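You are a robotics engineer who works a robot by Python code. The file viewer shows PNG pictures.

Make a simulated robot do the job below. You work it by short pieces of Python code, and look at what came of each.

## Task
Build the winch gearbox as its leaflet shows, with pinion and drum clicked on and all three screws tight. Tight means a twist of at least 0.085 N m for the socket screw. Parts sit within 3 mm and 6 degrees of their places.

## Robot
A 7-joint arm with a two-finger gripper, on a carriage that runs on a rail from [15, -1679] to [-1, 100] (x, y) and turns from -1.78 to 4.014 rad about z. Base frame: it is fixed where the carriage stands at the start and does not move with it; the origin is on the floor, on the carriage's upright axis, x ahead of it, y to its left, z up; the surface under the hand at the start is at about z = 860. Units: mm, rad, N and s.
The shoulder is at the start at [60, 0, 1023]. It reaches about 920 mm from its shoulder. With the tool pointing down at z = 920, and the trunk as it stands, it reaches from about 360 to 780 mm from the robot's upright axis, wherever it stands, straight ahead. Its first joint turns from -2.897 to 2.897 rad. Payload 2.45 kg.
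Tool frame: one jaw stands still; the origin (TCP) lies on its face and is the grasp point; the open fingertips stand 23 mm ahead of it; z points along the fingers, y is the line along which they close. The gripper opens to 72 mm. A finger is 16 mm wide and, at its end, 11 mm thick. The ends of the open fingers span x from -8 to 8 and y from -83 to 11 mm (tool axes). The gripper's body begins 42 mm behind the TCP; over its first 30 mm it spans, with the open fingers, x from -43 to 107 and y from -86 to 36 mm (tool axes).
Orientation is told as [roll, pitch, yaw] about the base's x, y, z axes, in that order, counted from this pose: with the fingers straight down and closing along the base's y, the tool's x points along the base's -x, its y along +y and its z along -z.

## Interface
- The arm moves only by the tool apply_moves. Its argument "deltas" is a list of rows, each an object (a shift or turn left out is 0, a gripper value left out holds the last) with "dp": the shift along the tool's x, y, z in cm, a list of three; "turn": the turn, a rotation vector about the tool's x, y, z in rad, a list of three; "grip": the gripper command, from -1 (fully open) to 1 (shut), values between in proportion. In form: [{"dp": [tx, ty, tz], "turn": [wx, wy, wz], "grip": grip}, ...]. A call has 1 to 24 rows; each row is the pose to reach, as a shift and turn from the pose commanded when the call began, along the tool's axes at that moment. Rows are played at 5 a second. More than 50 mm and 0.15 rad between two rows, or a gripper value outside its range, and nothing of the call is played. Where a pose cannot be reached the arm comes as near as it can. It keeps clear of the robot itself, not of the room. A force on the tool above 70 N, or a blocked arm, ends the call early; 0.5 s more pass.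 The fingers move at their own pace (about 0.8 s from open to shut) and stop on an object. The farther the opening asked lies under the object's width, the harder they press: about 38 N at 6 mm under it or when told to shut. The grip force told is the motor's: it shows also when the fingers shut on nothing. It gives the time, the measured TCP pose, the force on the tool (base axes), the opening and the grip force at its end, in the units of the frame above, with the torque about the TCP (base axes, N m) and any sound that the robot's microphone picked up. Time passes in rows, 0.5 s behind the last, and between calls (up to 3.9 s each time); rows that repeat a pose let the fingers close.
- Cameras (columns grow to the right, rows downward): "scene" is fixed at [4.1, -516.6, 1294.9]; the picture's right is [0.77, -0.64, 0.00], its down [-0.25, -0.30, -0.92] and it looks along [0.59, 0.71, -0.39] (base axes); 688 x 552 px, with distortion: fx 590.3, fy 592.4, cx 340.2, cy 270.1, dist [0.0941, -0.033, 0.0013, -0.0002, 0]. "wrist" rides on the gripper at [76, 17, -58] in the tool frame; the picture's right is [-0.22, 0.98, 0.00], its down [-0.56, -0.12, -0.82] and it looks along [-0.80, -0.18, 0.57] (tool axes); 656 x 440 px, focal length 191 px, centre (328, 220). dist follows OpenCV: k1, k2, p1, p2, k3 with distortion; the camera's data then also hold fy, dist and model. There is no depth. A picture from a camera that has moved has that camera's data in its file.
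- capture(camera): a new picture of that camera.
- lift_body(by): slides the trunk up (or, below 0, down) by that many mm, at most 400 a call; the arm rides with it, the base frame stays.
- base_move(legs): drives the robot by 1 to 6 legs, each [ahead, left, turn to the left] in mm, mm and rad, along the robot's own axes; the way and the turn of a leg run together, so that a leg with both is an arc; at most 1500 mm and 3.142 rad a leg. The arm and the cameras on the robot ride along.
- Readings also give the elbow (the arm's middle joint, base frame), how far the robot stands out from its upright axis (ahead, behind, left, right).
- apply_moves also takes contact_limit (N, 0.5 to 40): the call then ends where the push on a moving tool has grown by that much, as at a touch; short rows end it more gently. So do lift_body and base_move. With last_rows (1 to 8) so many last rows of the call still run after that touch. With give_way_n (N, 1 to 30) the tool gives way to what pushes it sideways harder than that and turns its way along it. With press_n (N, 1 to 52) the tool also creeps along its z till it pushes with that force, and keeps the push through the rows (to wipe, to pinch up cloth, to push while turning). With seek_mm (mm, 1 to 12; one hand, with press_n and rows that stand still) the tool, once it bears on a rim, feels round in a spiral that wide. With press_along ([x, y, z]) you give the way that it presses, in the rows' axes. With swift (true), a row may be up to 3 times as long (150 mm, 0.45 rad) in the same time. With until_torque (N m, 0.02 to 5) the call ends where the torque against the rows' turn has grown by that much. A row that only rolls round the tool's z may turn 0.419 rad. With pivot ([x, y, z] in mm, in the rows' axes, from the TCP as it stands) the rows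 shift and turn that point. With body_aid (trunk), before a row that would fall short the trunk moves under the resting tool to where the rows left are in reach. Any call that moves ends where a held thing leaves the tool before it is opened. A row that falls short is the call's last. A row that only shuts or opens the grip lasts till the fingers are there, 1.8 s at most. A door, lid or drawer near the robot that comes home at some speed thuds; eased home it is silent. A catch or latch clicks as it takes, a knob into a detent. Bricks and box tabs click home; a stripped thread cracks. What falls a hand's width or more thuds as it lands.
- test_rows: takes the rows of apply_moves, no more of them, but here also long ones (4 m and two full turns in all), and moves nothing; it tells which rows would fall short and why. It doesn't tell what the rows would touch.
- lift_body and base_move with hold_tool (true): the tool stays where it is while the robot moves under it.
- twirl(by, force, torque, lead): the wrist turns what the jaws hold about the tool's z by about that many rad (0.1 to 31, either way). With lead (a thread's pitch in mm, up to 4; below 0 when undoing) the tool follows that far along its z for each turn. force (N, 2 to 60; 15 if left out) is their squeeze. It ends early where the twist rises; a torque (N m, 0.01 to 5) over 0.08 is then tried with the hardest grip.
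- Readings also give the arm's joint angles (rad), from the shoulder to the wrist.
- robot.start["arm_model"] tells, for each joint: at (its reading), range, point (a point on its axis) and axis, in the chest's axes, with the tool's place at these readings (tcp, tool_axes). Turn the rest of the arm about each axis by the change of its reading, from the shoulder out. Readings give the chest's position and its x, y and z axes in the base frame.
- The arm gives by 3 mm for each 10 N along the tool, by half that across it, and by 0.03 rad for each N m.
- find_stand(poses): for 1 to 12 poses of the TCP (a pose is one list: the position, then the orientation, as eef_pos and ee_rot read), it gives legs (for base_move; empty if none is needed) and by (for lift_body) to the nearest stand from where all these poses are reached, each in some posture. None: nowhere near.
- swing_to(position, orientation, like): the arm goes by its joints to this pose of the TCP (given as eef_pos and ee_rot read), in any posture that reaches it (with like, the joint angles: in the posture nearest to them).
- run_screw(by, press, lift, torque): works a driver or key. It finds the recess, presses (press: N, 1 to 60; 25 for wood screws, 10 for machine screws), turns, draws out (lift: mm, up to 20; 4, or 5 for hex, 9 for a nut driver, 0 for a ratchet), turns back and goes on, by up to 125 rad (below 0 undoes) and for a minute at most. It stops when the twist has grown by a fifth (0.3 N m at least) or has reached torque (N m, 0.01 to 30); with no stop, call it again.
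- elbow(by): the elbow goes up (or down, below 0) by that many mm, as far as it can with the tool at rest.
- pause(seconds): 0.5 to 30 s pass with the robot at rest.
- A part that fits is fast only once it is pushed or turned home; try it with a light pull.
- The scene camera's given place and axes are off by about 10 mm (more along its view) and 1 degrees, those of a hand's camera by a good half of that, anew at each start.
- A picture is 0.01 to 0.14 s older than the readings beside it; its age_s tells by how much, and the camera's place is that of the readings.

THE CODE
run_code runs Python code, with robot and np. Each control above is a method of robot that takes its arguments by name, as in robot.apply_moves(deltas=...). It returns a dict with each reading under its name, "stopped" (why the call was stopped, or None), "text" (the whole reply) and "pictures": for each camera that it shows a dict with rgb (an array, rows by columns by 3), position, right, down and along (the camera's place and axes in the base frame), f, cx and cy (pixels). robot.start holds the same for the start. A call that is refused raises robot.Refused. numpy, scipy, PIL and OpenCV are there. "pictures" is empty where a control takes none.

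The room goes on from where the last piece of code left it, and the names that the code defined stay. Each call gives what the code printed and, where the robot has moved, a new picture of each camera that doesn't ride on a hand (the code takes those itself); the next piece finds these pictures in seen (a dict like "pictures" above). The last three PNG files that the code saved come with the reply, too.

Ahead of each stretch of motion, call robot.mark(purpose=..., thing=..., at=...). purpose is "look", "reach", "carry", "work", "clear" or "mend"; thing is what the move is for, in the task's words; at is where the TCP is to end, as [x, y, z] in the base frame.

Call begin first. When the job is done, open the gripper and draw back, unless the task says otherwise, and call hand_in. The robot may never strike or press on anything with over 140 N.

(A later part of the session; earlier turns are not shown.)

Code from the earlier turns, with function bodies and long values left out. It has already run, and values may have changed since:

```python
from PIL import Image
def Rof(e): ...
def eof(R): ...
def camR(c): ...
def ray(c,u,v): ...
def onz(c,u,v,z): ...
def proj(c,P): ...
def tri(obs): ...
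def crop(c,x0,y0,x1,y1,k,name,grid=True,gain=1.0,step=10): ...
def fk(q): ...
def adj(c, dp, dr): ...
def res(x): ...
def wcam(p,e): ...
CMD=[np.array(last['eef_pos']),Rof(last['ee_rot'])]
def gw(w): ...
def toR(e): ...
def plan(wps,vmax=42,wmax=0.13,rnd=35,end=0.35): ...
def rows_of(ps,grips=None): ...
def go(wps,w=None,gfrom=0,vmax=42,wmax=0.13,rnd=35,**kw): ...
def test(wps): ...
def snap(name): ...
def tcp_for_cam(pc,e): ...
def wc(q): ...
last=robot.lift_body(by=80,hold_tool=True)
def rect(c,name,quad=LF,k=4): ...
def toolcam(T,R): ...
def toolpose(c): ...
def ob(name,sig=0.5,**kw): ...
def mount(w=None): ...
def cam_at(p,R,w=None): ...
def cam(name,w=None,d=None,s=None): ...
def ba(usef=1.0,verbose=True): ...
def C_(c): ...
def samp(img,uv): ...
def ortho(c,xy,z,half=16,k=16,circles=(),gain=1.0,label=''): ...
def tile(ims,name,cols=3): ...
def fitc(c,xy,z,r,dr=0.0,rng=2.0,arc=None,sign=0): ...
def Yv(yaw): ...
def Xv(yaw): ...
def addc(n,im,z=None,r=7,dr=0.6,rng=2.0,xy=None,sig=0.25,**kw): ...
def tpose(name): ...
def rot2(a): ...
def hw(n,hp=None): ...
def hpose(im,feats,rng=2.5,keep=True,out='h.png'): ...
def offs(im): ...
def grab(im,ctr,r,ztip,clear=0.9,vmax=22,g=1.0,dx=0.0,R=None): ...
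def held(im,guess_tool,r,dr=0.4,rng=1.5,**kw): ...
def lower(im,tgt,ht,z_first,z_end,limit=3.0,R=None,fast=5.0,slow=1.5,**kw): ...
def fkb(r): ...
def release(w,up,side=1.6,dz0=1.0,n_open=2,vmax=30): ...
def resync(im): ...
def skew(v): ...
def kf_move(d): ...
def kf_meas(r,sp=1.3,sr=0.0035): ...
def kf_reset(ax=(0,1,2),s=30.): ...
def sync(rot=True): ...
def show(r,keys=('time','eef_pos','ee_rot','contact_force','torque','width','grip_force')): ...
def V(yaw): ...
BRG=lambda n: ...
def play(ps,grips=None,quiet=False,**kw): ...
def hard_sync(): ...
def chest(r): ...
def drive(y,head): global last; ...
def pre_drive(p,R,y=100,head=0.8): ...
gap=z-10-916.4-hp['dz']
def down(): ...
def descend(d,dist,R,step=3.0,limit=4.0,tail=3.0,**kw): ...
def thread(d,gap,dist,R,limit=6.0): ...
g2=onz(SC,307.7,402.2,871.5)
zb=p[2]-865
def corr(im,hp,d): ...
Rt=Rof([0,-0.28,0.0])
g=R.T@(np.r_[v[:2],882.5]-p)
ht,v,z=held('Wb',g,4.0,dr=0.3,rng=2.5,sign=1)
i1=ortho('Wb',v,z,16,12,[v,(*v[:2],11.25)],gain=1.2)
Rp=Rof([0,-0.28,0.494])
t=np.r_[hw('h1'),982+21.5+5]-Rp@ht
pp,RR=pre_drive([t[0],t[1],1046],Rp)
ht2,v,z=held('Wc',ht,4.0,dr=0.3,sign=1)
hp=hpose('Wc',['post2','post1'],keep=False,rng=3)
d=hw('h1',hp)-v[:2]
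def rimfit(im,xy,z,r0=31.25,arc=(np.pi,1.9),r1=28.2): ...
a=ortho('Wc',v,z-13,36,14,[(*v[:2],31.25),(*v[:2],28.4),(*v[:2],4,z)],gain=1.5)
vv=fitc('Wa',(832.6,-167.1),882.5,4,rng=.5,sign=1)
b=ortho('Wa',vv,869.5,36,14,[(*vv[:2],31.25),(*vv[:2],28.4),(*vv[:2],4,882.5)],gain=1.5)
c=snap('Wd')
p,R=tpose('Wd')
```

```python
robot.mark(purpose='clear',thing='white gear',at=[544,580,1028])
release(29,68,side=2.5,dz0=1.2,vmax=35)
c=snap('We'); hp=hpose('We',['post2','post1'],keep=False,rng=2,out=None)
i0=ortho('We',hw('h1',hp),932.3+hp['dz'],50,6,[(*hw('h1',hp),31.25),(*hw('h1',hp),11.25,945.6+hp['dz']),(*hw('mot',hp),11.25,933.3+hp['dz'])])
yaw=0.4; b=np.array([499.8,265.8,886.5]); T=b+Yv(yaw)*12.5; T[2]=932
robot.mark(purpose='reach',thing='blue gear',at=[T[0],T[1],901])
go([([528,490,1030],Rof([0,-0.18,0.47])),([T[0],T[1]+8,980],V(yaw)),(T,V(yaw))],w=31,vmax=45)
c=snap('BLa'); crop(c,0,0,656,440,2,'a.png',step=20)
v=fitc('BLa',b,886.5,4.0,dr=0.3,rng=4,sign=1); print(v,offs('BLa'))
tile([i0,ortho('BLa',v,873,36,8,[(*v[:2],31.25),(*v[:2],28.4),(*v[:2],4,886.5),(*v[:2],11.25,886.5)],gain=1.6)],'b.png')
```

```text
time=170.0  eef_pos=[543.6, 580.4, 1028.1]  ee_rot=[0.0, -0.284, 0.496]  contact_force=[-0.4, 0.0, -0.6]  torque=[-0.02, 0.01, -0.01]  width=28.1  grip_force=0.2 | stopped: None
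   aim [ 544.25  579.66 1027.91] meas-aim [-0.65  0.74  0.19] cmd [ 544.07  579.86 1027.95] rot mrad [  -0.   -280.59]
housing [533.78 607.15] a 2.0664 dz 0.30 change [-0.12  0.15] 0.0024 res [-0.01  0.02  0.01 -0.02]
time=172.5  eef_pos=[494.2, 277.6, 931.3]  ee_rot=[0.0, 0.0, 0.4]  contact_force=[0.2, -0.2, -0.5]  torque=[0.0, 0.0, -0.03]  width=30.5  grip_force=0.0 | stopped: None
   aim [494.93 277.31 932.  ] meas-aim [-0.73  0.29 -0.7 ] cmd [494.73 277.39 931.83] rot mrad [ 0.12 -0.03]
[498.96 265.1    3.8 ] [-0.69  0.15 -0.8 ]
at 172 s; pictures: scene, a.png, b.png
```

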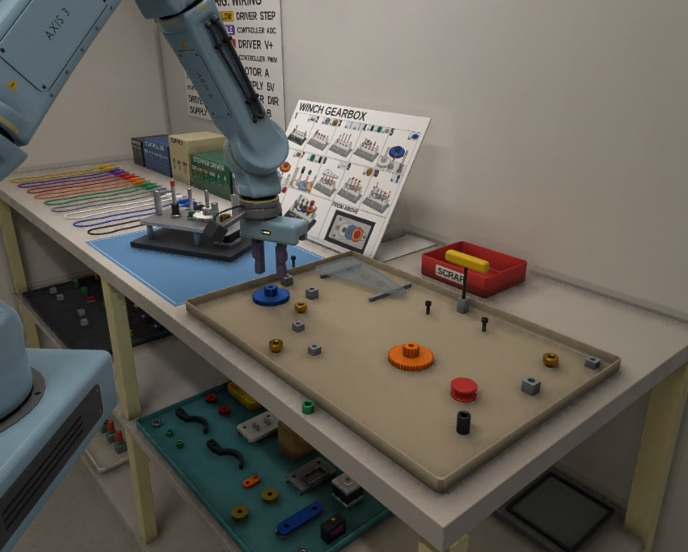

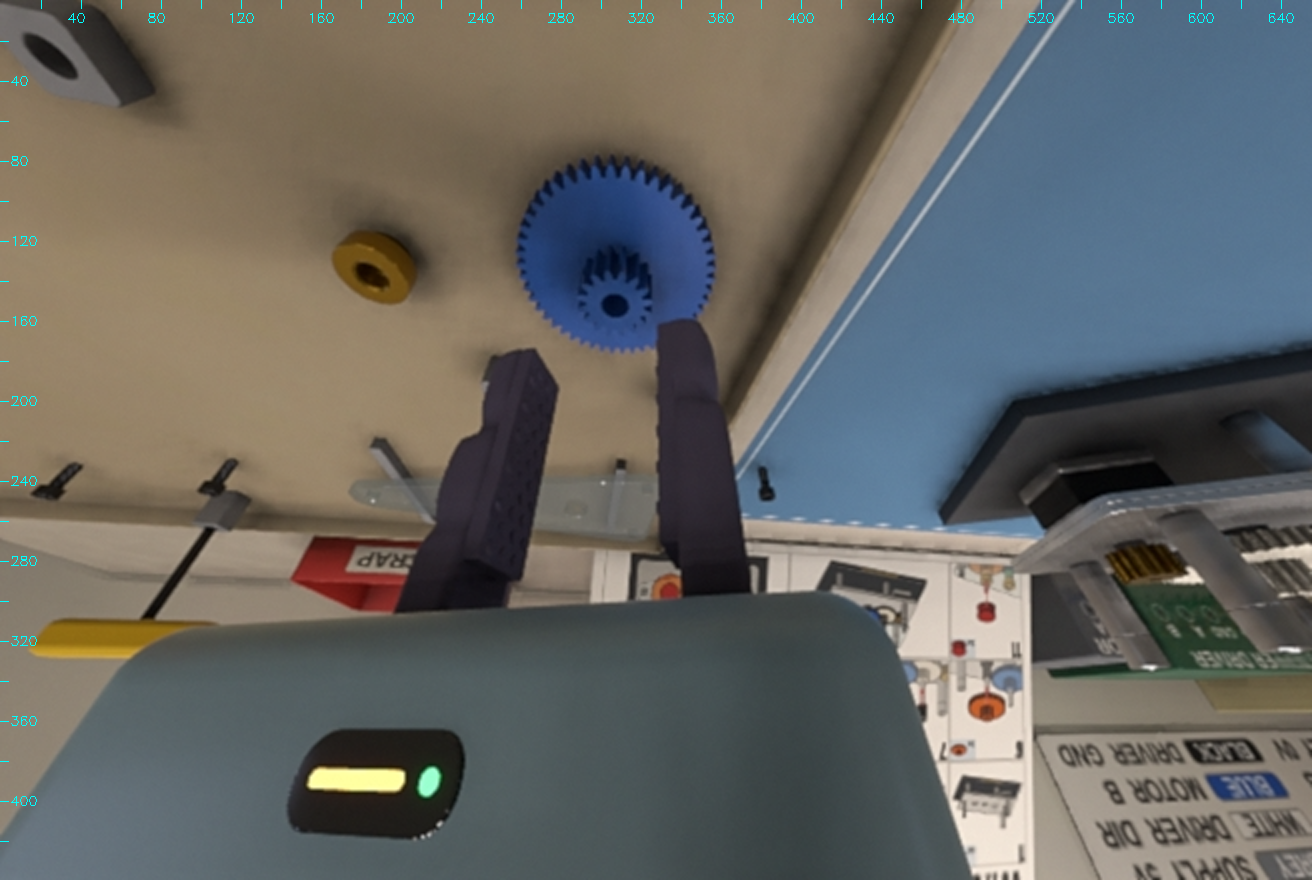

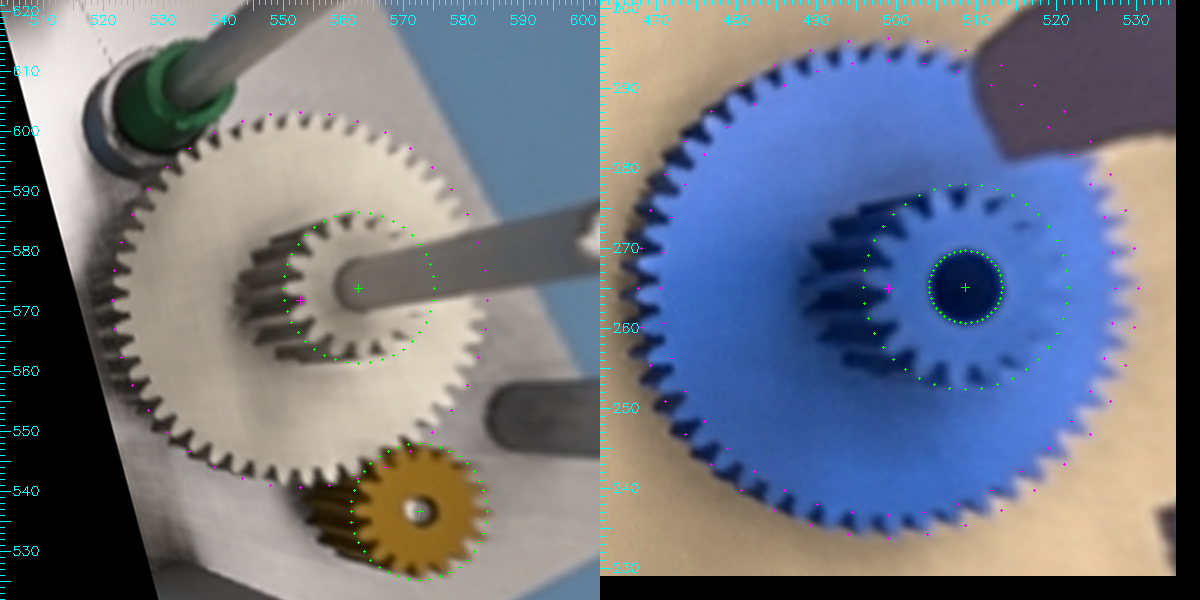

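```python
def gear_carry(tag,v,ztop,shaft,zshaft,name,via):
    global yaw,ht,hp,d,gap
    grab(tag+'a',v,9.3,ztop-9,clear=2.6,R=V(yaw))
    assert 15<last['width']<23
    snap(tag+'b'); p,R=tpose(tag+'b')
    ht,v,z=held(tag+'b',(0,-8.3,p[2]-ztop),4.0,dr=0.3,rng=2.5,sign=1); print(offs(tag+'b'))
    y0=yaw; yaw=0.494; t=np.r_[hw(shaft),zshaft+21.5+5]-V(yaw)@ht
    robot.mark(purpose='carry',thing=name,at=[t[0],t[1],970])
    p=CMD[0].copy(); zt=max(1044,t[2]+16)
    go([(p+[0,4,55],V(y0)),([via[0],via[1],zt],V(0.47)),([t[0],t[1],zt],V(yaw)),(t,V(yaw))],vmax=44,rnd=22)
    c=snap(tag+'c'); crop(c,0,0,656,440,2,'a.png',step=20)
    ht2,v,z=held(tag+'c',ht,4.0,dr=0.3,sign=1)
    hp=hpose(tag+'c',['post2','post1'],keep=False,rng=3); d=hw(shaft,hp)-v[:2]; gap=z-21.5-zshaft-hp['dz']; print('d',d,'gap',gap,offs(tag+'c'))
    tile([ortho(tag+'c',v,z-13.5,36,12,[(*v[:2],31.25),(*v[:2],28.4),(*v[:2],4,z)],gain=1.6)],'b.png')
gear_carry('BL',v,886.5,'h2',982,'blue gear',(505,500))
```

```text
time=174.3  eef_pos=[496.7, 275.8, 900.7]  ee_rot=[0.0, 0.002, 0.4]  contact_force=[-0.1, 0.4, 0.6]  torque=[0.02, -0.01, 0.03]  width=17.6  grip_force=37.4 | stopped: None
   > mean force: [-0.31, -0.06, -0.16]
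   aim [495.82 274.   901.3 ] meas-aim [ 0.88  1.8  -0.6 ] cmd [496.   274.35 901.18] rot mrad [0.13 0.06]
held BLb tool [ 0.96 -8.42 13.89] r 3.91
[ 0.31  0.81 -0.79]
time=177.1  eef_pos=[527.1, 614.4, 1023.3]  ee_rot=[-0.002, 0.001, 0.494]  contact_force=[0.1, -0.4, -0.5]  torque=[-0.02, 0.03, 0.03]  width=17.6  grip_force=38.4 | stopped: None
   aim [ 530.75  614.87 1022.39] meas-aim [-3.65 -0.47  0.91] cmd [ 530.1   614.8  1022.52] rot mrad [-0.12 -0.01]
held BLc tool [ 0.98 -8.39 13.89] r 3.91
housing [533.43 607.35] a 2.0652 dz 0.33 change [-0.47  0.35] 0.0012 res [-0.01  0.02  0.01 -0.02]
d [3.13 0.15] gap 5.110800908111726 [-2.94  0.27  0.29]
at 177 s; pictures: scene, a.png, h.png, b.png
```

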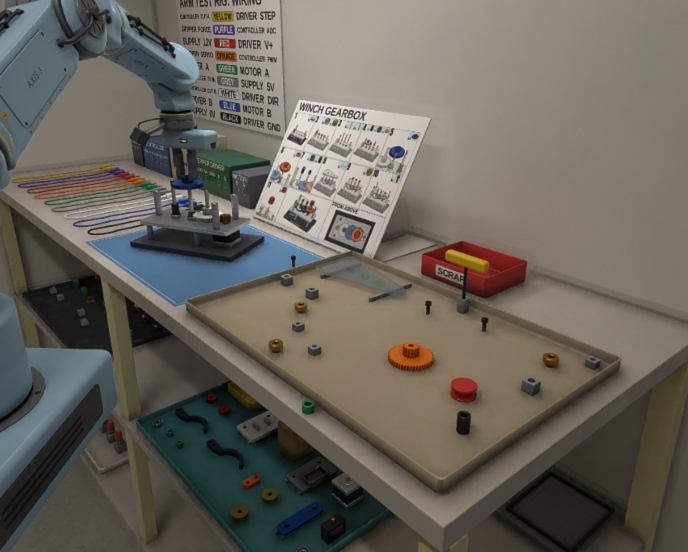

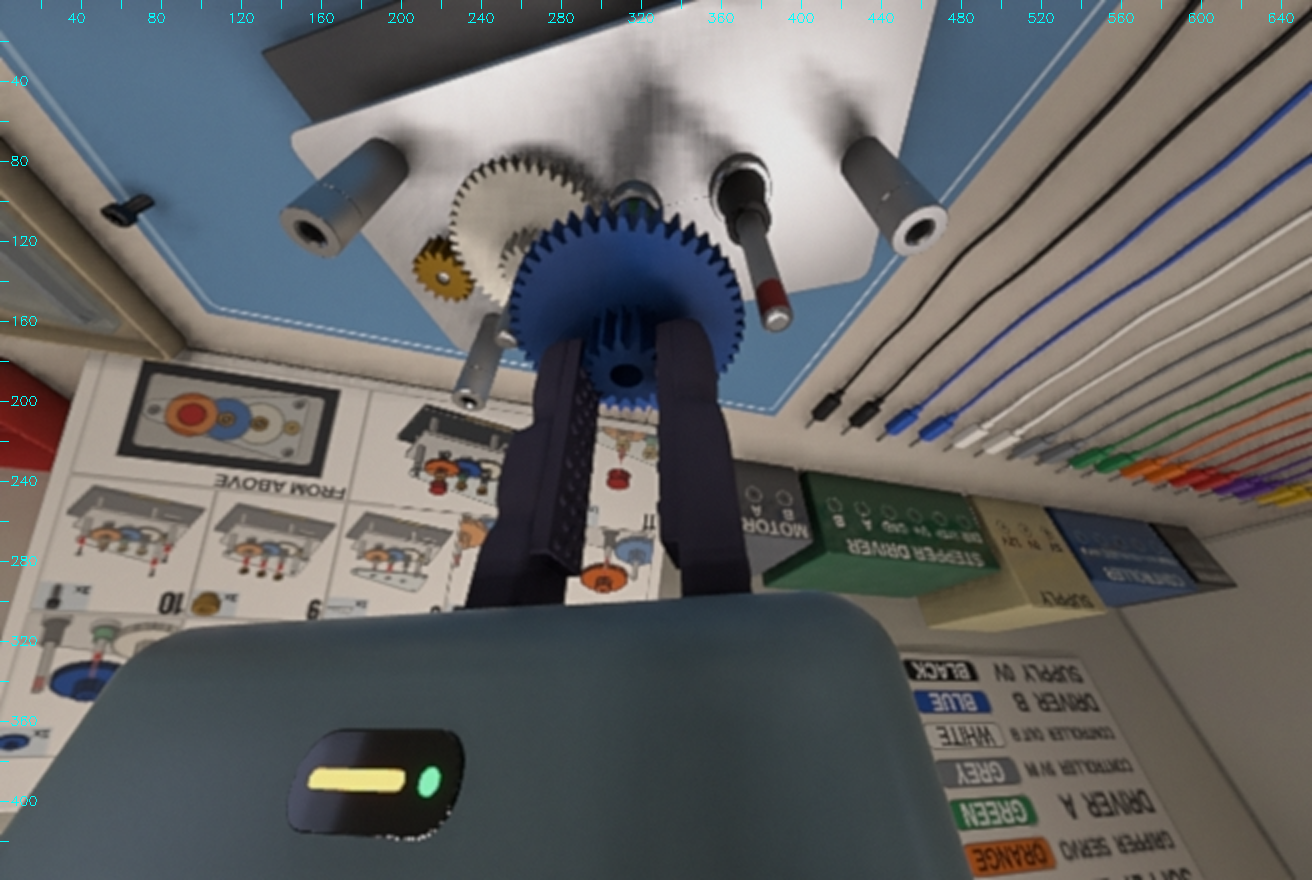

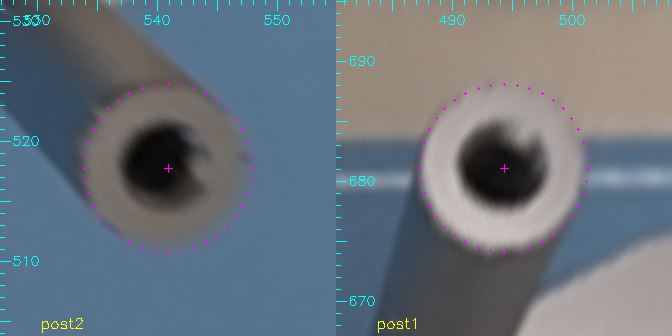

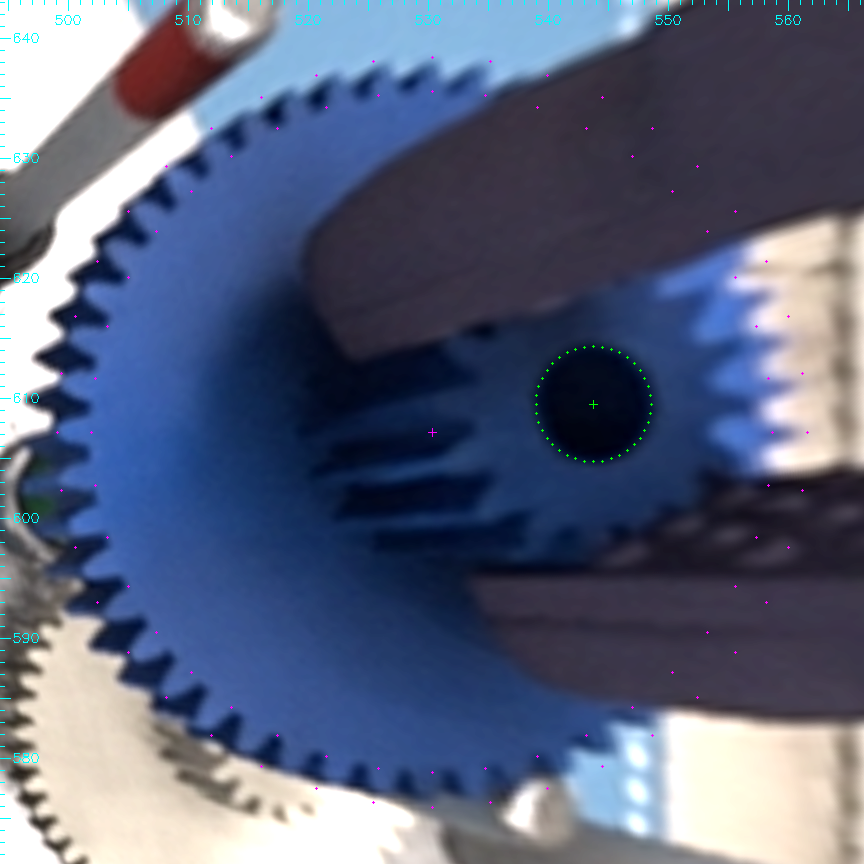

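```python
cc=corr('BLc',hp,d)
thread(cc,gap,gap+982-934.5+0.5,V(yaw))
c=snap('BLd'); crop(c,180,80,470,300,4,'a.png',gain=1.2); p,R=tpose('BLd'); print('bottom z',(p+R@ht)[2]-21.5)
```

```text
true off [-2.47 -0.08] corr [1.4 0.1]
time=180.4  eef_pos=[533.1, 615.5, 970.7]  ee_rot=[0.0, 0.003, 0.494]  contact_force=[-1.6, 0.9, 2.9]  torque=[0.01, 0.02, -0.02]  width=17.6  grip_force=38.0 | stopped: None
   aim [531.5  614.9  969.41] meas-aim [1.6  0.6  1.29] cmd [531.56 614.91 969.45] rot mrad [0.02 0.09]
bottom z 935.2501787352431
at 180 s; pictures: scene, a.png
```

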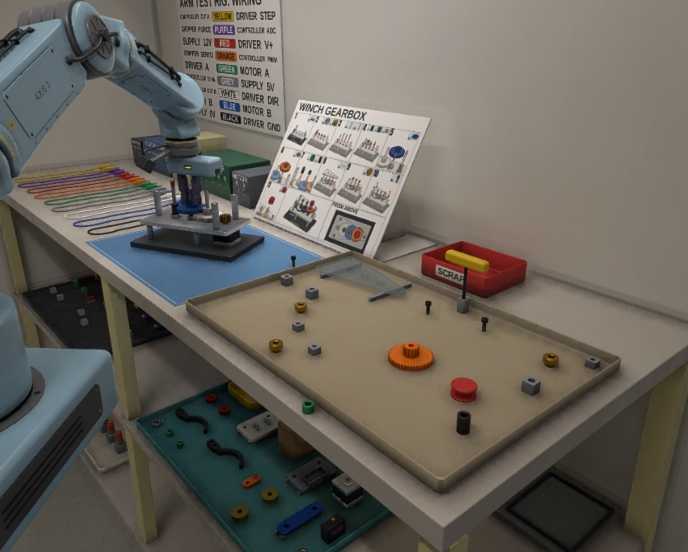

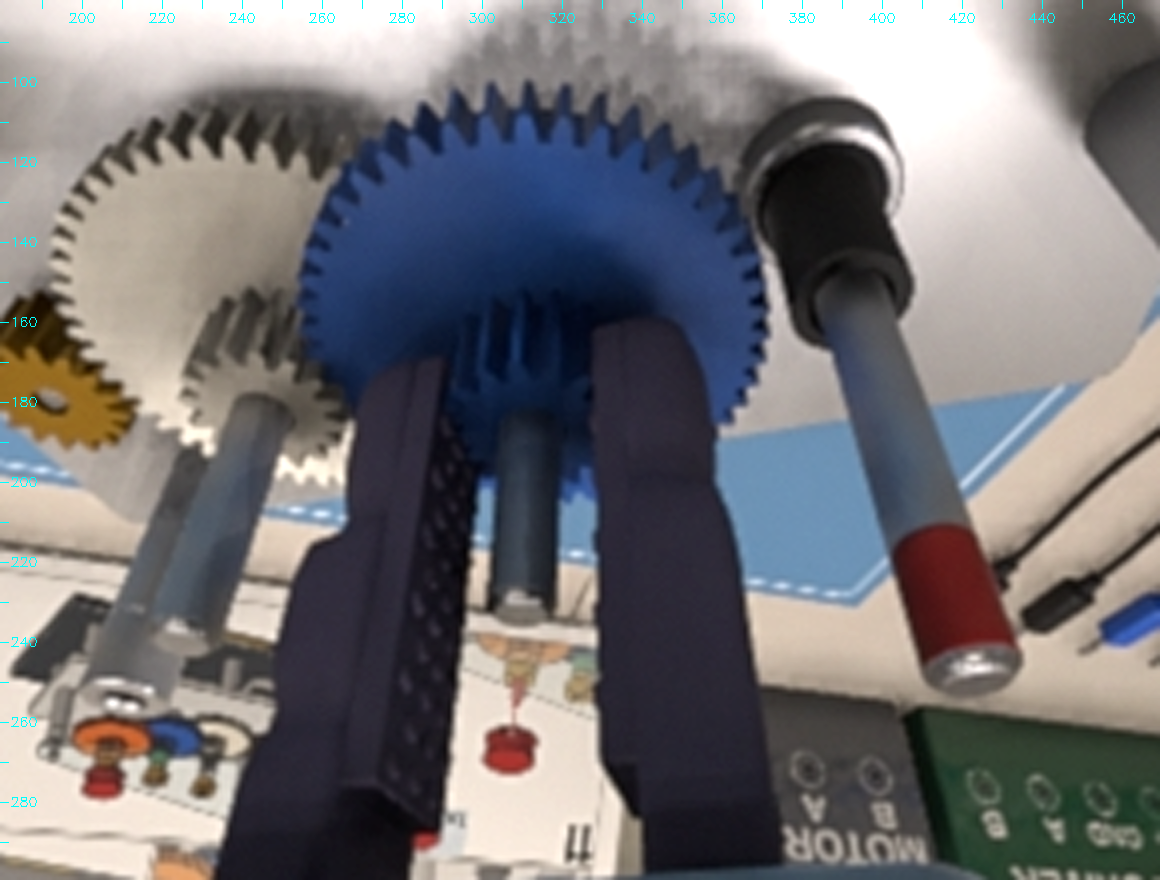

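```python
robot.mark(purpose='clear',thing='blue gear',at=[531,617,1032])
release(27,61,side=2.3,dz0=1.0,vmax=35)
c=snap('BLe'); i0=crop(c,190,60,450,200,3,None)
yaw=0.25; b=np.array([536.5,-22.3,886.5]); T=b+Yv(yaw)*12.5; T[2]=932
robot.mark(purpose='reach',thing='orange gear',at=[T[0],T[1],901])
go([([525,490,1032],V(0.45)),([T[0],T[1]+8,980],V(yaw)),(T,V(yaw))],w=31,gfrom=0.2,vmax=48)
c=snap('ORa'); crop(c,0,0,656,440,2,'a.png',step=20)
v=fitc('ORa',b,886.5,4.0,dr=0.3,rng=4,sign=1); print(v,offs('ORa'))
tile([i0,ortho('ORa',v,873,36,8,[(*v[:2],31.25),(*v[:2],28.4),(*v[:2],4,886.5),(*v[:2],11.25,886.5)],gain=1.4)],'b.png')
```

```text
time=181.8  eef_pos=[530.2, 615.9, 1030.8]  ee_rot=[0.0, 0.001, 0.494]  contact_force=[0.0, -0.2, -0.6]  torque=[0.01, 0.0, 0.03]  width=26.3  grip_force=0.1 | stopped: None
   aim [ 530.46  616.94 1031.45] meas-aim [-0.26 -1.04 -0.65] cmd [ 530.42  616.78 1031.34] rot mrad [0.   0.16]
time=185.5  eef_pos=[534.8, -11.0, 930.5]  ee_rot=[-0.003, 0.005, 0.252]  contact_force=[-0.6, 0.7, 0.3]  torque=[0.03, 0.0, 0.0]  width=30.5  grip_force=0.1 | stopped: None
   aim [533.41 -10.19 932.  ] meas-aim [ 1.39 -0.81 -1.5 ] cmd [533.8  -10.3  931.77] rot mrad [0.09 0.25]
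[536.66 -23.41   3.96] [ 0.65 -0.99 -1.15]
at 185 s; pictures: scene, a.png, b.png
```

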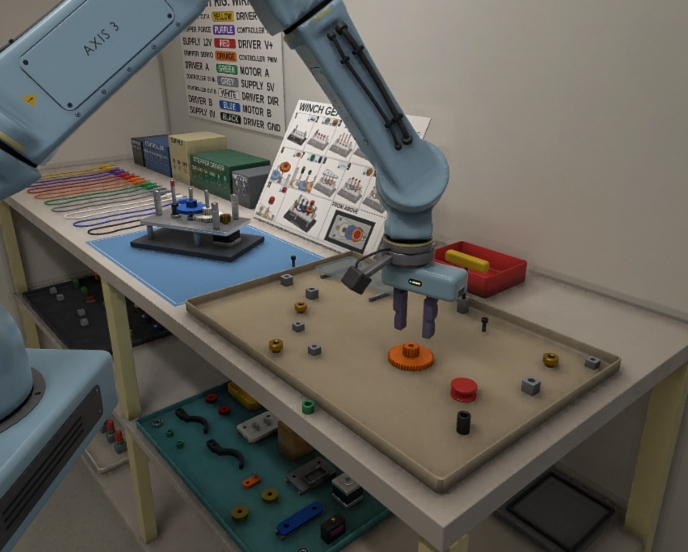

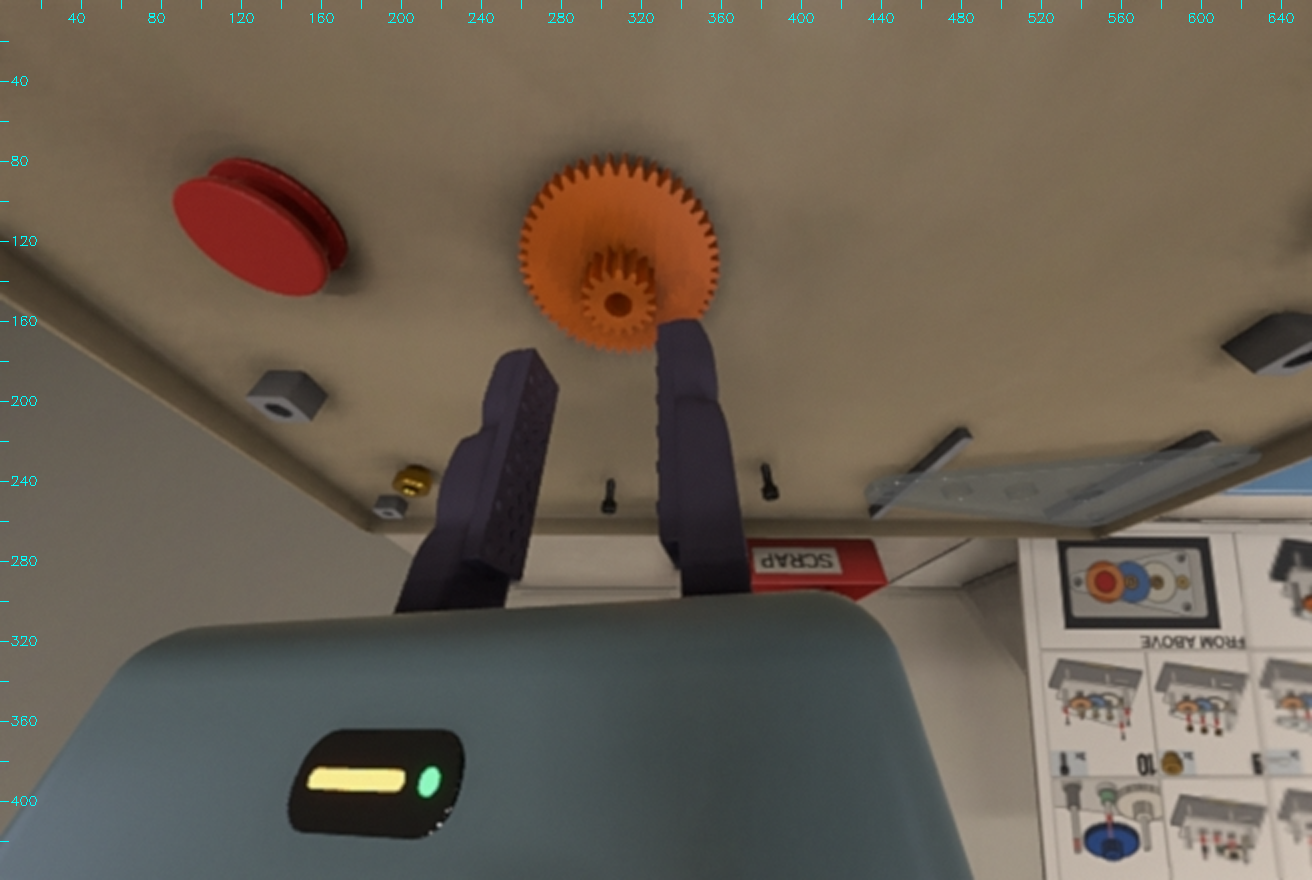

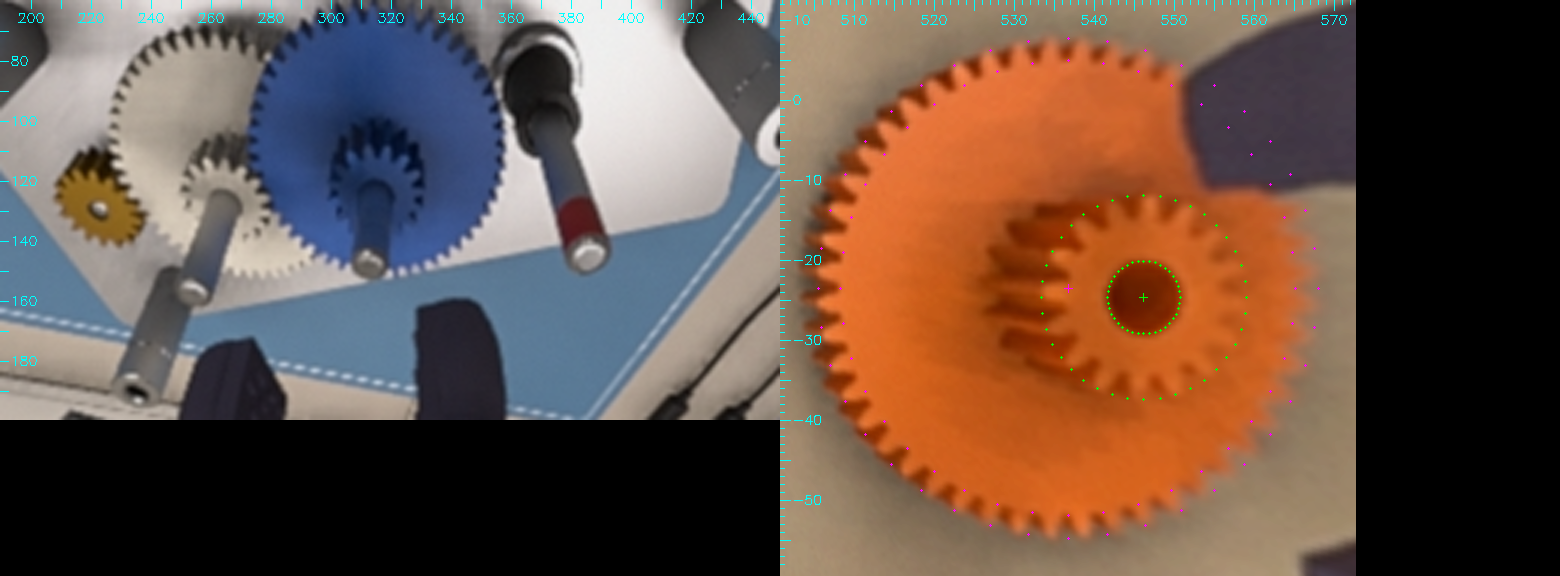

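```python
gear_carry('OR',v,886.5,'h3',995.5,'orange gear',(490,490))
```

```text
time=186.9  eef_pos=[534.9, -12.2, 902.0]  ee_rot=[-0.003, 0.005, 0.254]  contact_force=[-0.4, -0.1, 0.2]  torque=[0.01, 0.03, -0.03]  width=17.4  grip_force=37.4 | stopped: None
   > mean force: [0.2, 0.18, 0.56]
   aim [533.58 -12.91 901.65] meas-aim [1.32 0.71 0.35] cmd [533.92 -12.83 901.79] rot mrad [-0.18  0.3 ]
held ORb tool [ 2.46 -8.77 14.67] r 4.10
[ 1.31  0.35 -0.63]
time=191.3  eef_pos=[513.5, 650.7, 1037.0]  ee_rot=[0.0, -0.007, 0.494]  contact_force=[-0.6, -0.8, -1.0]  torque=[0.04, 0.01, 0.0]  width=17.4  grip_force=37.7 | stopped: None
   aim [ 512.97  651.12 1036.67] meas-aim [ 0.53 -0.42  0.33] cmd [ 513.04  651.06 1036.76] rot mrad [-0.   -0.42]
held ORc tool [ 2.47 -8.7  14.67] r 4.03
housing [534.1  607.17] a 2.0628 dz 0.06 change [0.2  0.17] -0.0012 res [-0.  0.  0. -0.]
d [-0.65  0.3 ] gap 5.055754994717281 [ 0.78 -0.15  0.04]
at 191 s; pictures: scene, a.png, h.png, b.png
```

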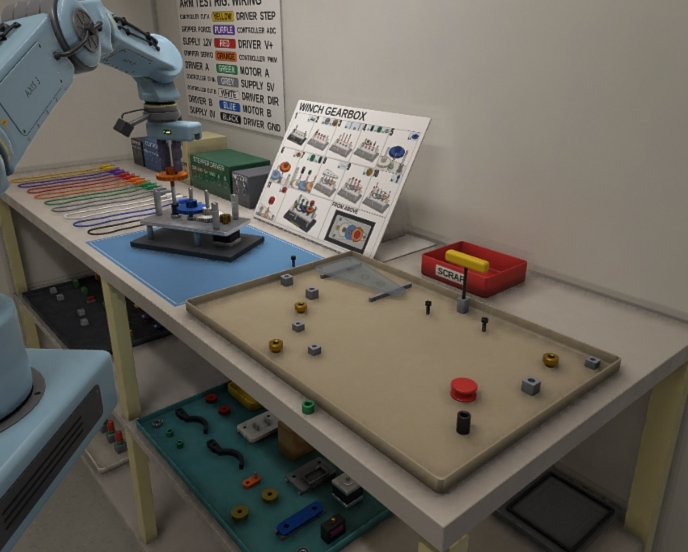

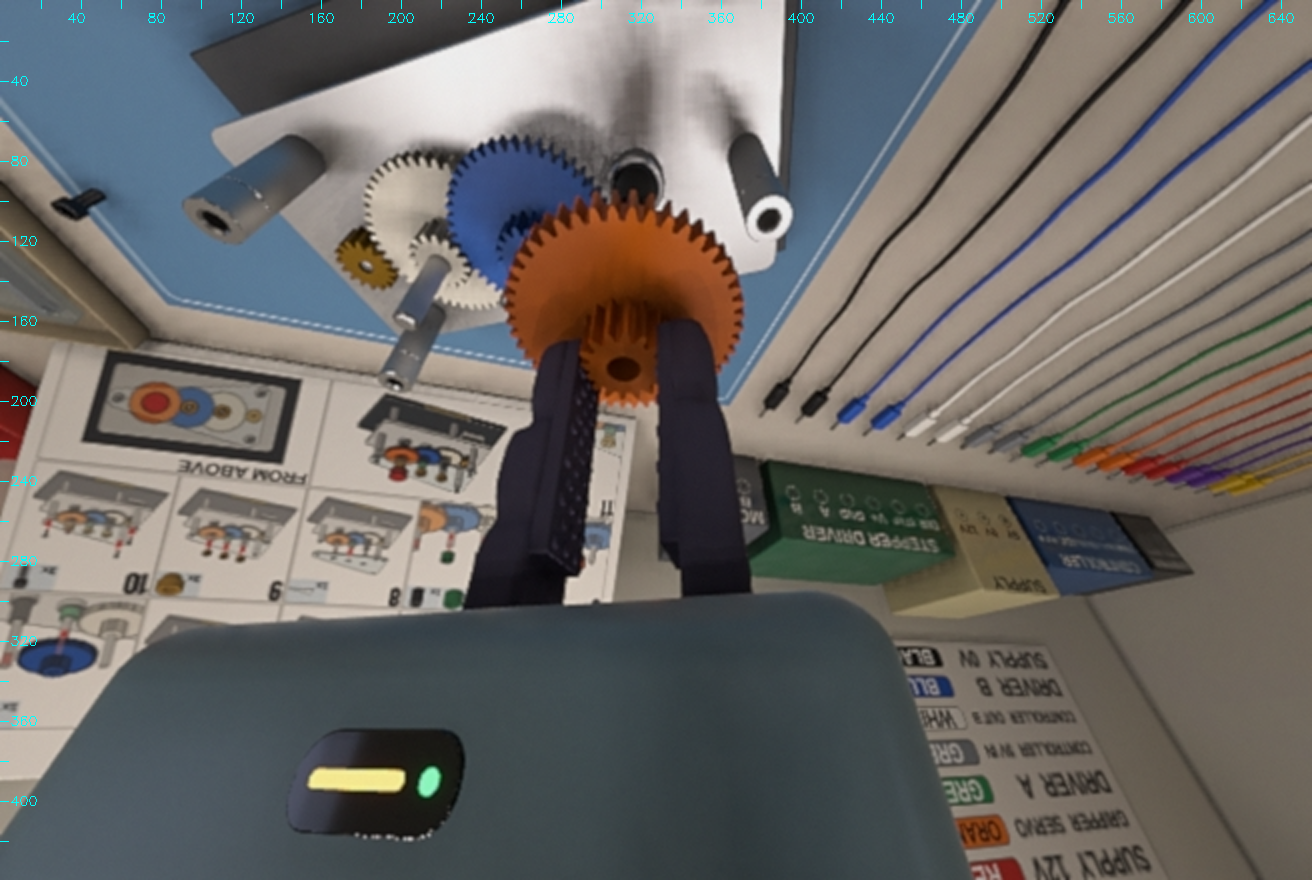

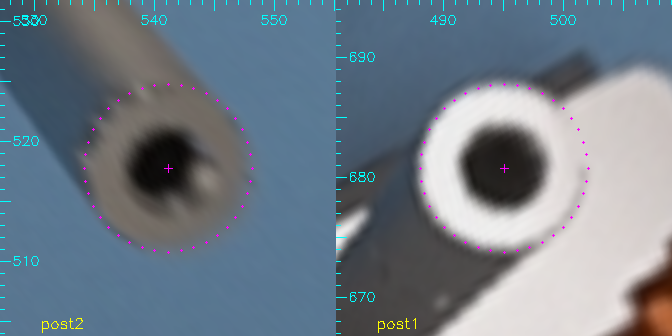

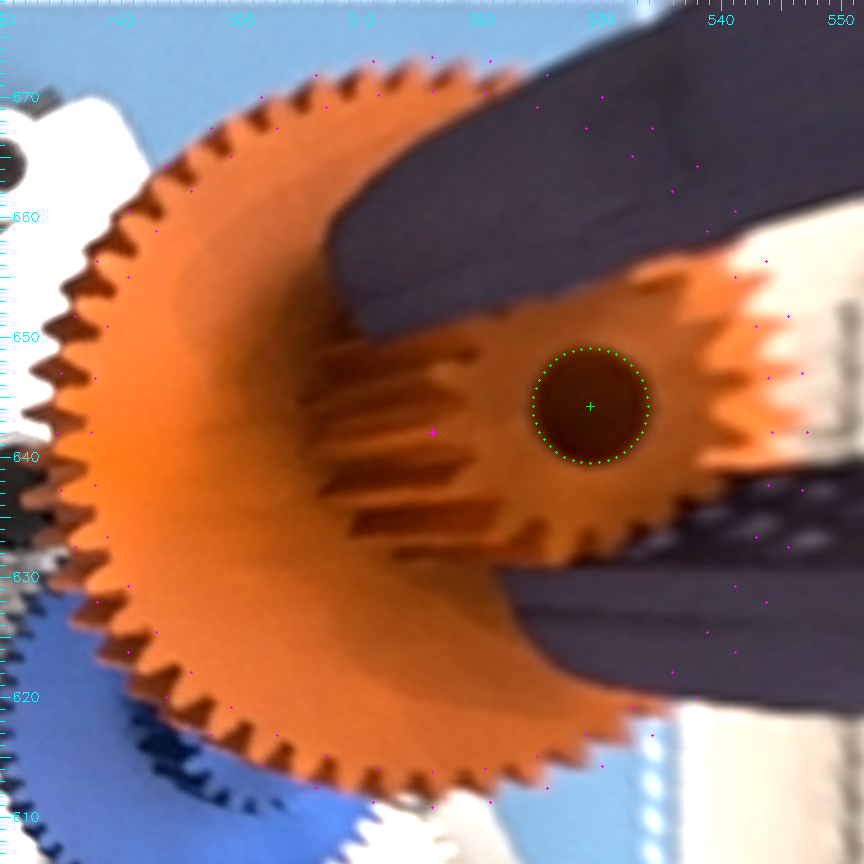

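```python
cc=corr('ORc',hp,d)+[-0.3,0]
thread(cc,gap,gap+995.5-945.3+0.5,V(yaw))
c=snap('ORd'); crop(c,130,80,440,300,4,'a.png',gain=1.2); p,R=tpose('ORd'); print('bottom z',(p+R@ht)[2]-21.5)
```

```text
true off [ 0.58 -0.32] corr [-0.25  0.08]
time=194.7  eef_pos=[511.8, 649.8, 982.4]  ee_rot=[-0.002, -0.006, 0.495]  contact_force=[-0.2, -0.1, 1.8]  torque=[-0.01, -0.02, 0.0]  width=17.4  grip_force=37.7 | stopped: None
   aim [512.49 651.14 981.  ] meas-aim [-0.69 -1.34  1.4 ] cmd [512.38 650.98 981.2 ] rot mrad [-0.04 -0.38]
bottom z 945.4089849209512
at 195 s; pictures: scene, a.png
```

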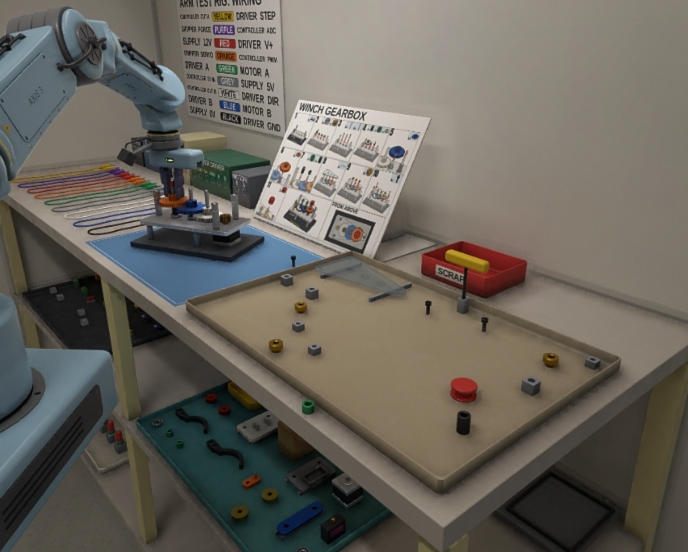

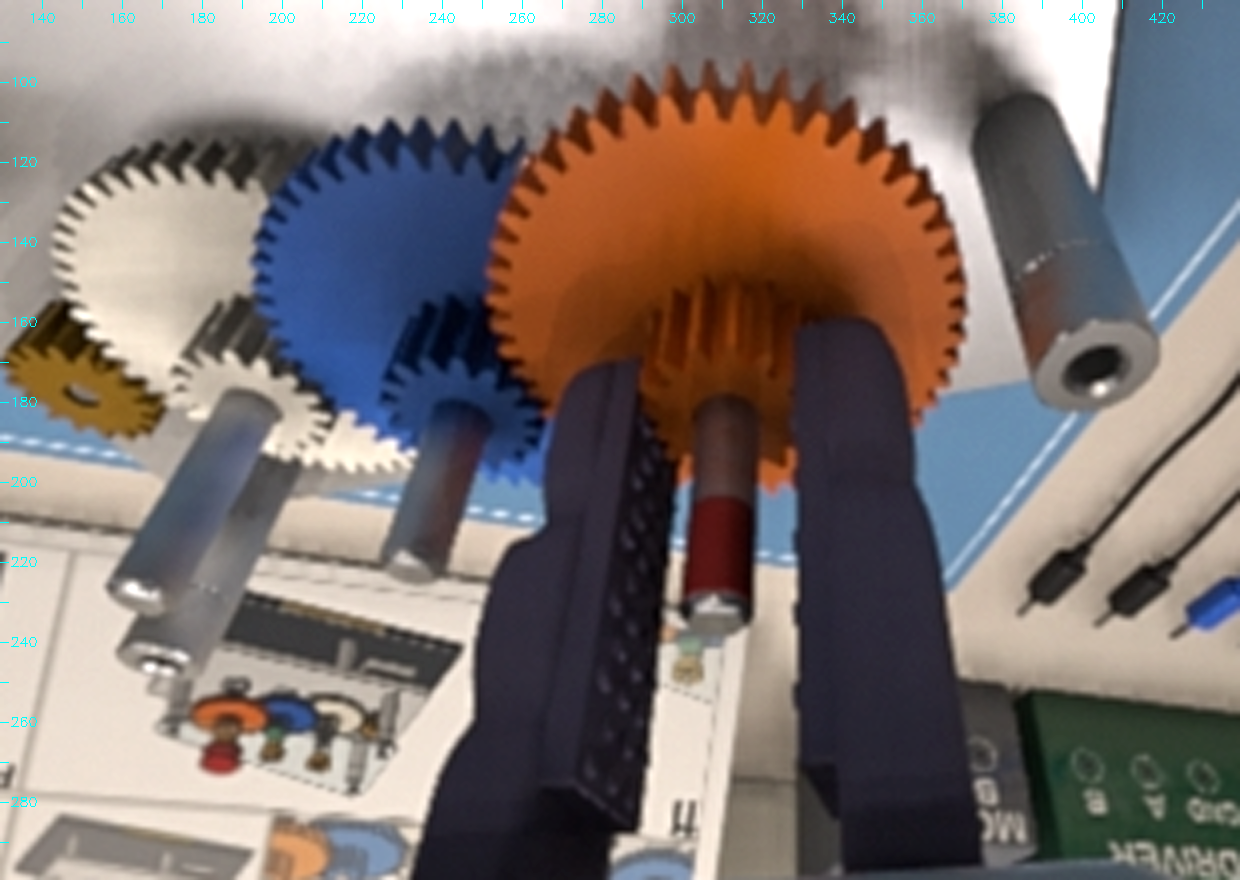

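```python
robot.mark(purpose='clear',thing='orange gear',at=[511,653,1036])
release(27,54,side=2.3,dz0=1.0,vmax=35)
c=snap('ORe'); i0=crop(c,150,50,420,200,3,None)
yaw=0.05; T=g2+Yv(yaw)*9; T[2]=920
robot.mark(purpose='reach',thing='green spacer',at=[T[0],T[1],889])
go([([470,500,1036],V(0.42)),([T[0],T[1]+8,970],V(yaw)),(T,V(yaw))],w=23,gfrom=0.2,vmax=48)
c=snap('G2a'); crop(c,0,0,656,440,2,'a.png',step=20)
v=fitc('G2a',g2,871.5,7.1,dr=0.3,rng=4); print(v,offs('G2a'))
tile([i0,ortho('G2a',v,871.5,24,10,[v,(*v[:2],4.5),(*v,861)],gain=1.6)],'b.png')
```

```text
time=196.2  eef_pos=[513.8, 652.5, 1035.2]  ee_rot=[-0.001, -0.005, 0.495]  contact_force=[0.6, 1.2, 0.0]  torque=[0.01, 0.0, 0.02]  width=26.8  grip_force=0.0 | stopped: None
   aim [ 511.29  653.   1036.2 ] meas-aim [ 2.51 -0.5  -1.  ] cmd [ 511.61  652.94 1036.08] rot mrad [-0.14 -0.58]
time=200.1  eef_pos=[361.4, -13.3, 920.7]  ee_rot=[-0.003, -0.004, 0.054]  contact_force=[0.2, 0.5, 0.0]  torque=[0.0, -0.02, 0.0]  width=22.6  grip_force=0.1 | stopped: None
   aim [361.74 -13.5  920.  ] meas-aim [-0.34  0.2   0.7 ] cmd [361.76 -13.5  920.14] rot mrad [-0.21 -0.17]
[361.02 -21.82   7.55] [-1.16  0.28  0.39]
at 200 s; pictures: scene, a.png, b.png
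```

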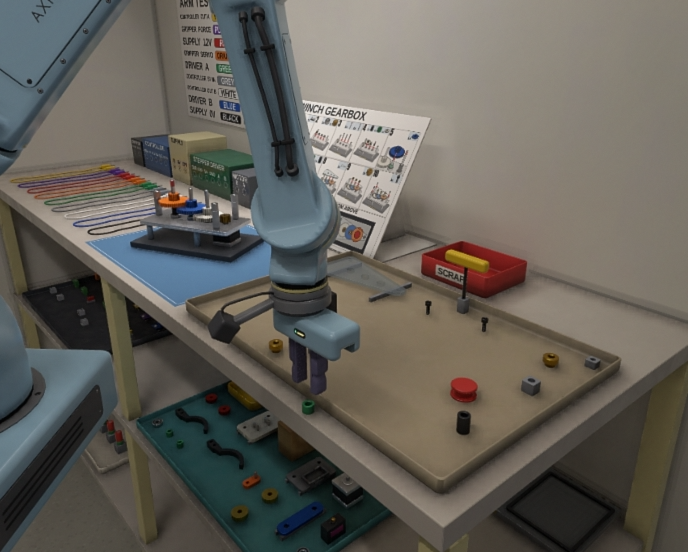

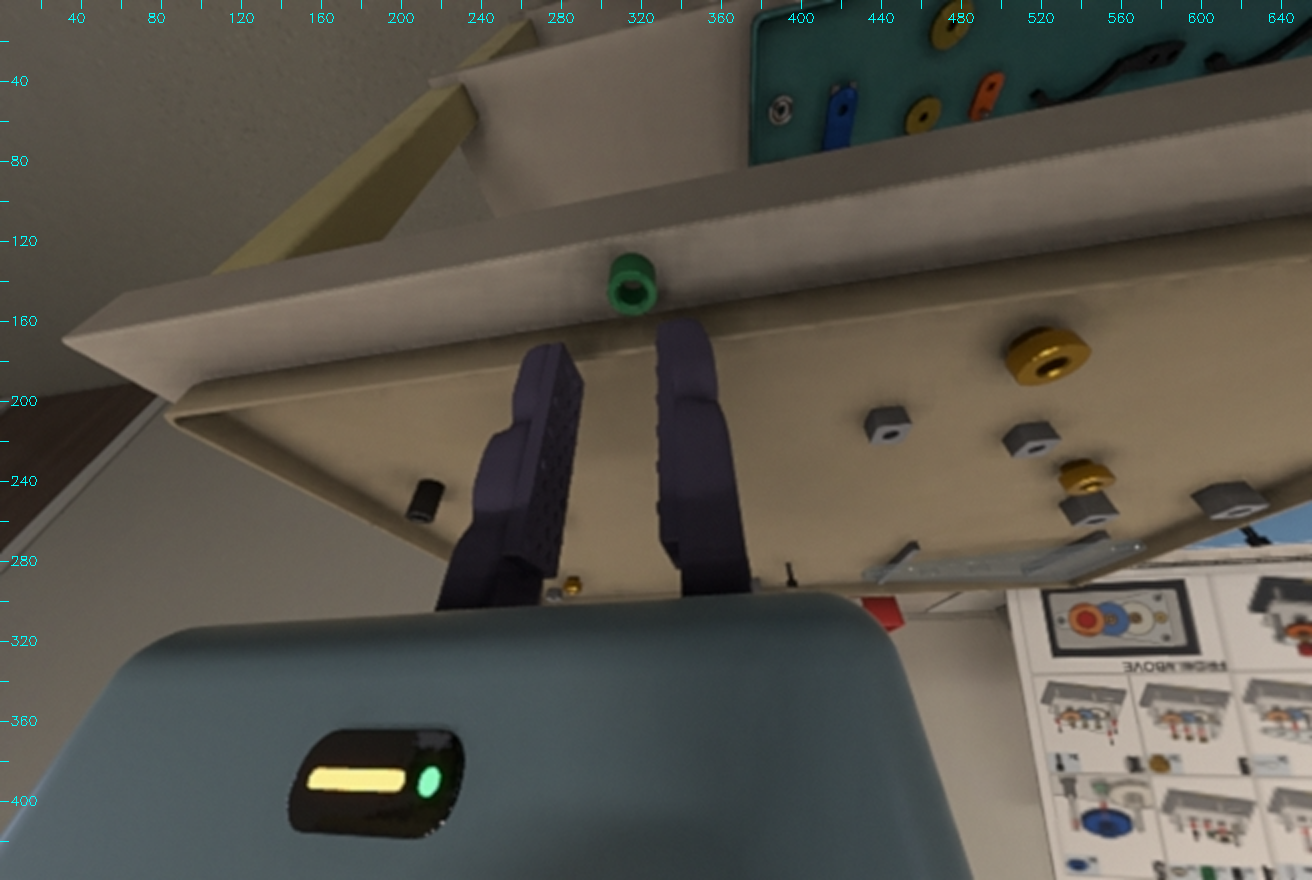

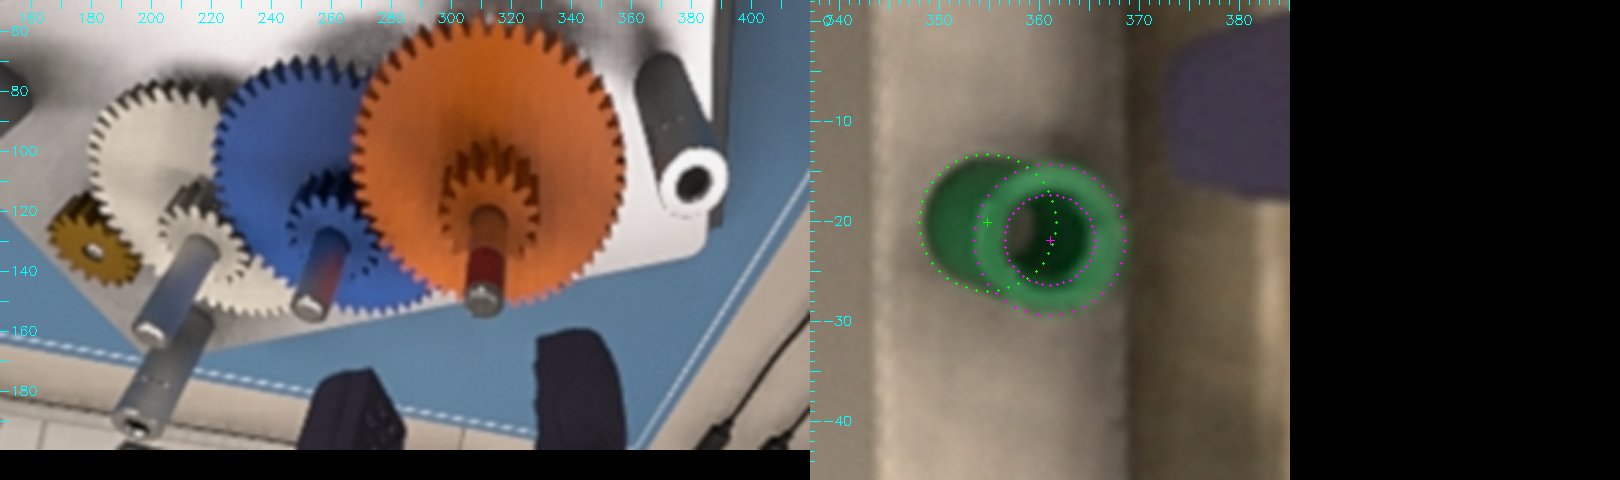

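```python
def spacer_carry(tag,v,ztop,h,depth,shaft,name,via,zfin):
    global yaw,ht,hp,d,gap,zb
    grab(tag+'a',v,7.2,ztop-depth,clear=1.0,R=V(yaw))
    assert 11<last['width']<15.5
    snap(tag+'b'); p,R=tpose(tag+'b'); ht,v,z=held(tag+'b',(0,-6.5,p[2]-ztop),4.3,dr=0.3,rng=2,sign=1); zb=p[2]-ztop+h
    y0=yaw; yaw=0.494; t=np.r_[hw(shaft),0]-V(yaw)@np.r_[ht[:2],0]; t[2]=982+zb+5
    robot.mark(purpose='carry',thing=name,at=[t[0],t[1],zfin+zb])
    p=CMD[0].copy(); zt=t[2]+19
    go([(p+[0,5,55],V(y0)),([via[0],via[1],zt],V(0.47)),([t[0],t[1],zt],V(yaw)),(t,V(yaw))],vmax=46,rnd=25)
    c=snap(tag+'c'); crop(c,0,0,656,440,2,'a.png',step=20)
    hp=hpose(tag+'c',['post2','post1'],keep=False,rng=3,out=None)
    ht2,v,z=held(tag+'c',ht,4.3,dr=0.3,rng=1,sign=1)
    p,R=tpose(tag+'c'); vb=fitc(tag+'c',v,z-h,7.2,rng=1.5,arc=(np.pi,1.3)); print('bottom',R.T@(np.r_[vb[:2],z-h]-p))
    d=hw(shaft,hp)-v[:2]; gap=z-h-982-hp['dz']; print('d',d,'d by bottom',hw(shaft,hp)-vb[:2],'gap',gap,offs(tag+'c'))
    tile([ortho(tag+'c',v,z,16,14,[v,(*v[:2],7.2),(*v[:2],7.2,z-h)],gain=1.8),ortho(tag+'c',vb,z-h,16,14,[vb],gain=1.8)],'b.png')
spacer_carry('G2',v,871.5,10.5,5.5,'h2','green spacer',(480,500),956)
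```

```text
time=202.2  eef_pos=[362.8, -14.1, 889.4]  ee_rot=[-0.004, -0.002, 0.052]  contact_force=[-0.3, 0.2, -1.3]  torque=[0.0, -0.02, 0.0]  width=13.4  grip_force=38.2 | stopped: None
   > mean force: [-0.08, 0.28, 0.09]
   aim [361.81 -14.71 888.61] meas-aim [0.99 0.61 0.79] cmd [361.99 -14.68 888.77] rot mrad [-0.22 -0.09]
held G2b tool [ 1.54 -6.47 17.93] r 4.04
time=206.3  eef_pos=[535.0, 614.5, 1015.9]  ee_rot=[-0.001, 0.005, 0.49]  contact_force=[1.6, 0.0, -0.2]  torque=[-0.02, 0.05, 0.04]  width=13.4  grip_force=37.9 | stopped: None
   aim [ 532.19  613.43 1015.43] meas-aim [2.81 1.07 0.47] cmd [ 532.59  613.54 1015.46] rot mrad [0.01 0.23]
housing [534.81 606.98] a 2.0668 dz 0.03 change [ 0.91 -0.02] 0.0028 res [-0.  0.  0. -0.]
held G2c tool [ 1.38 -6.65 17.93] r 3.83
bottom [ 0.86 -6.76 28.43]
d [-2.09 -0.67] d by bottom [-2.58 -0.79] gap 5.343690283268928 [2.44 0.68 0.33]
at 206 s; pictures: scene, a.png, b.png
```

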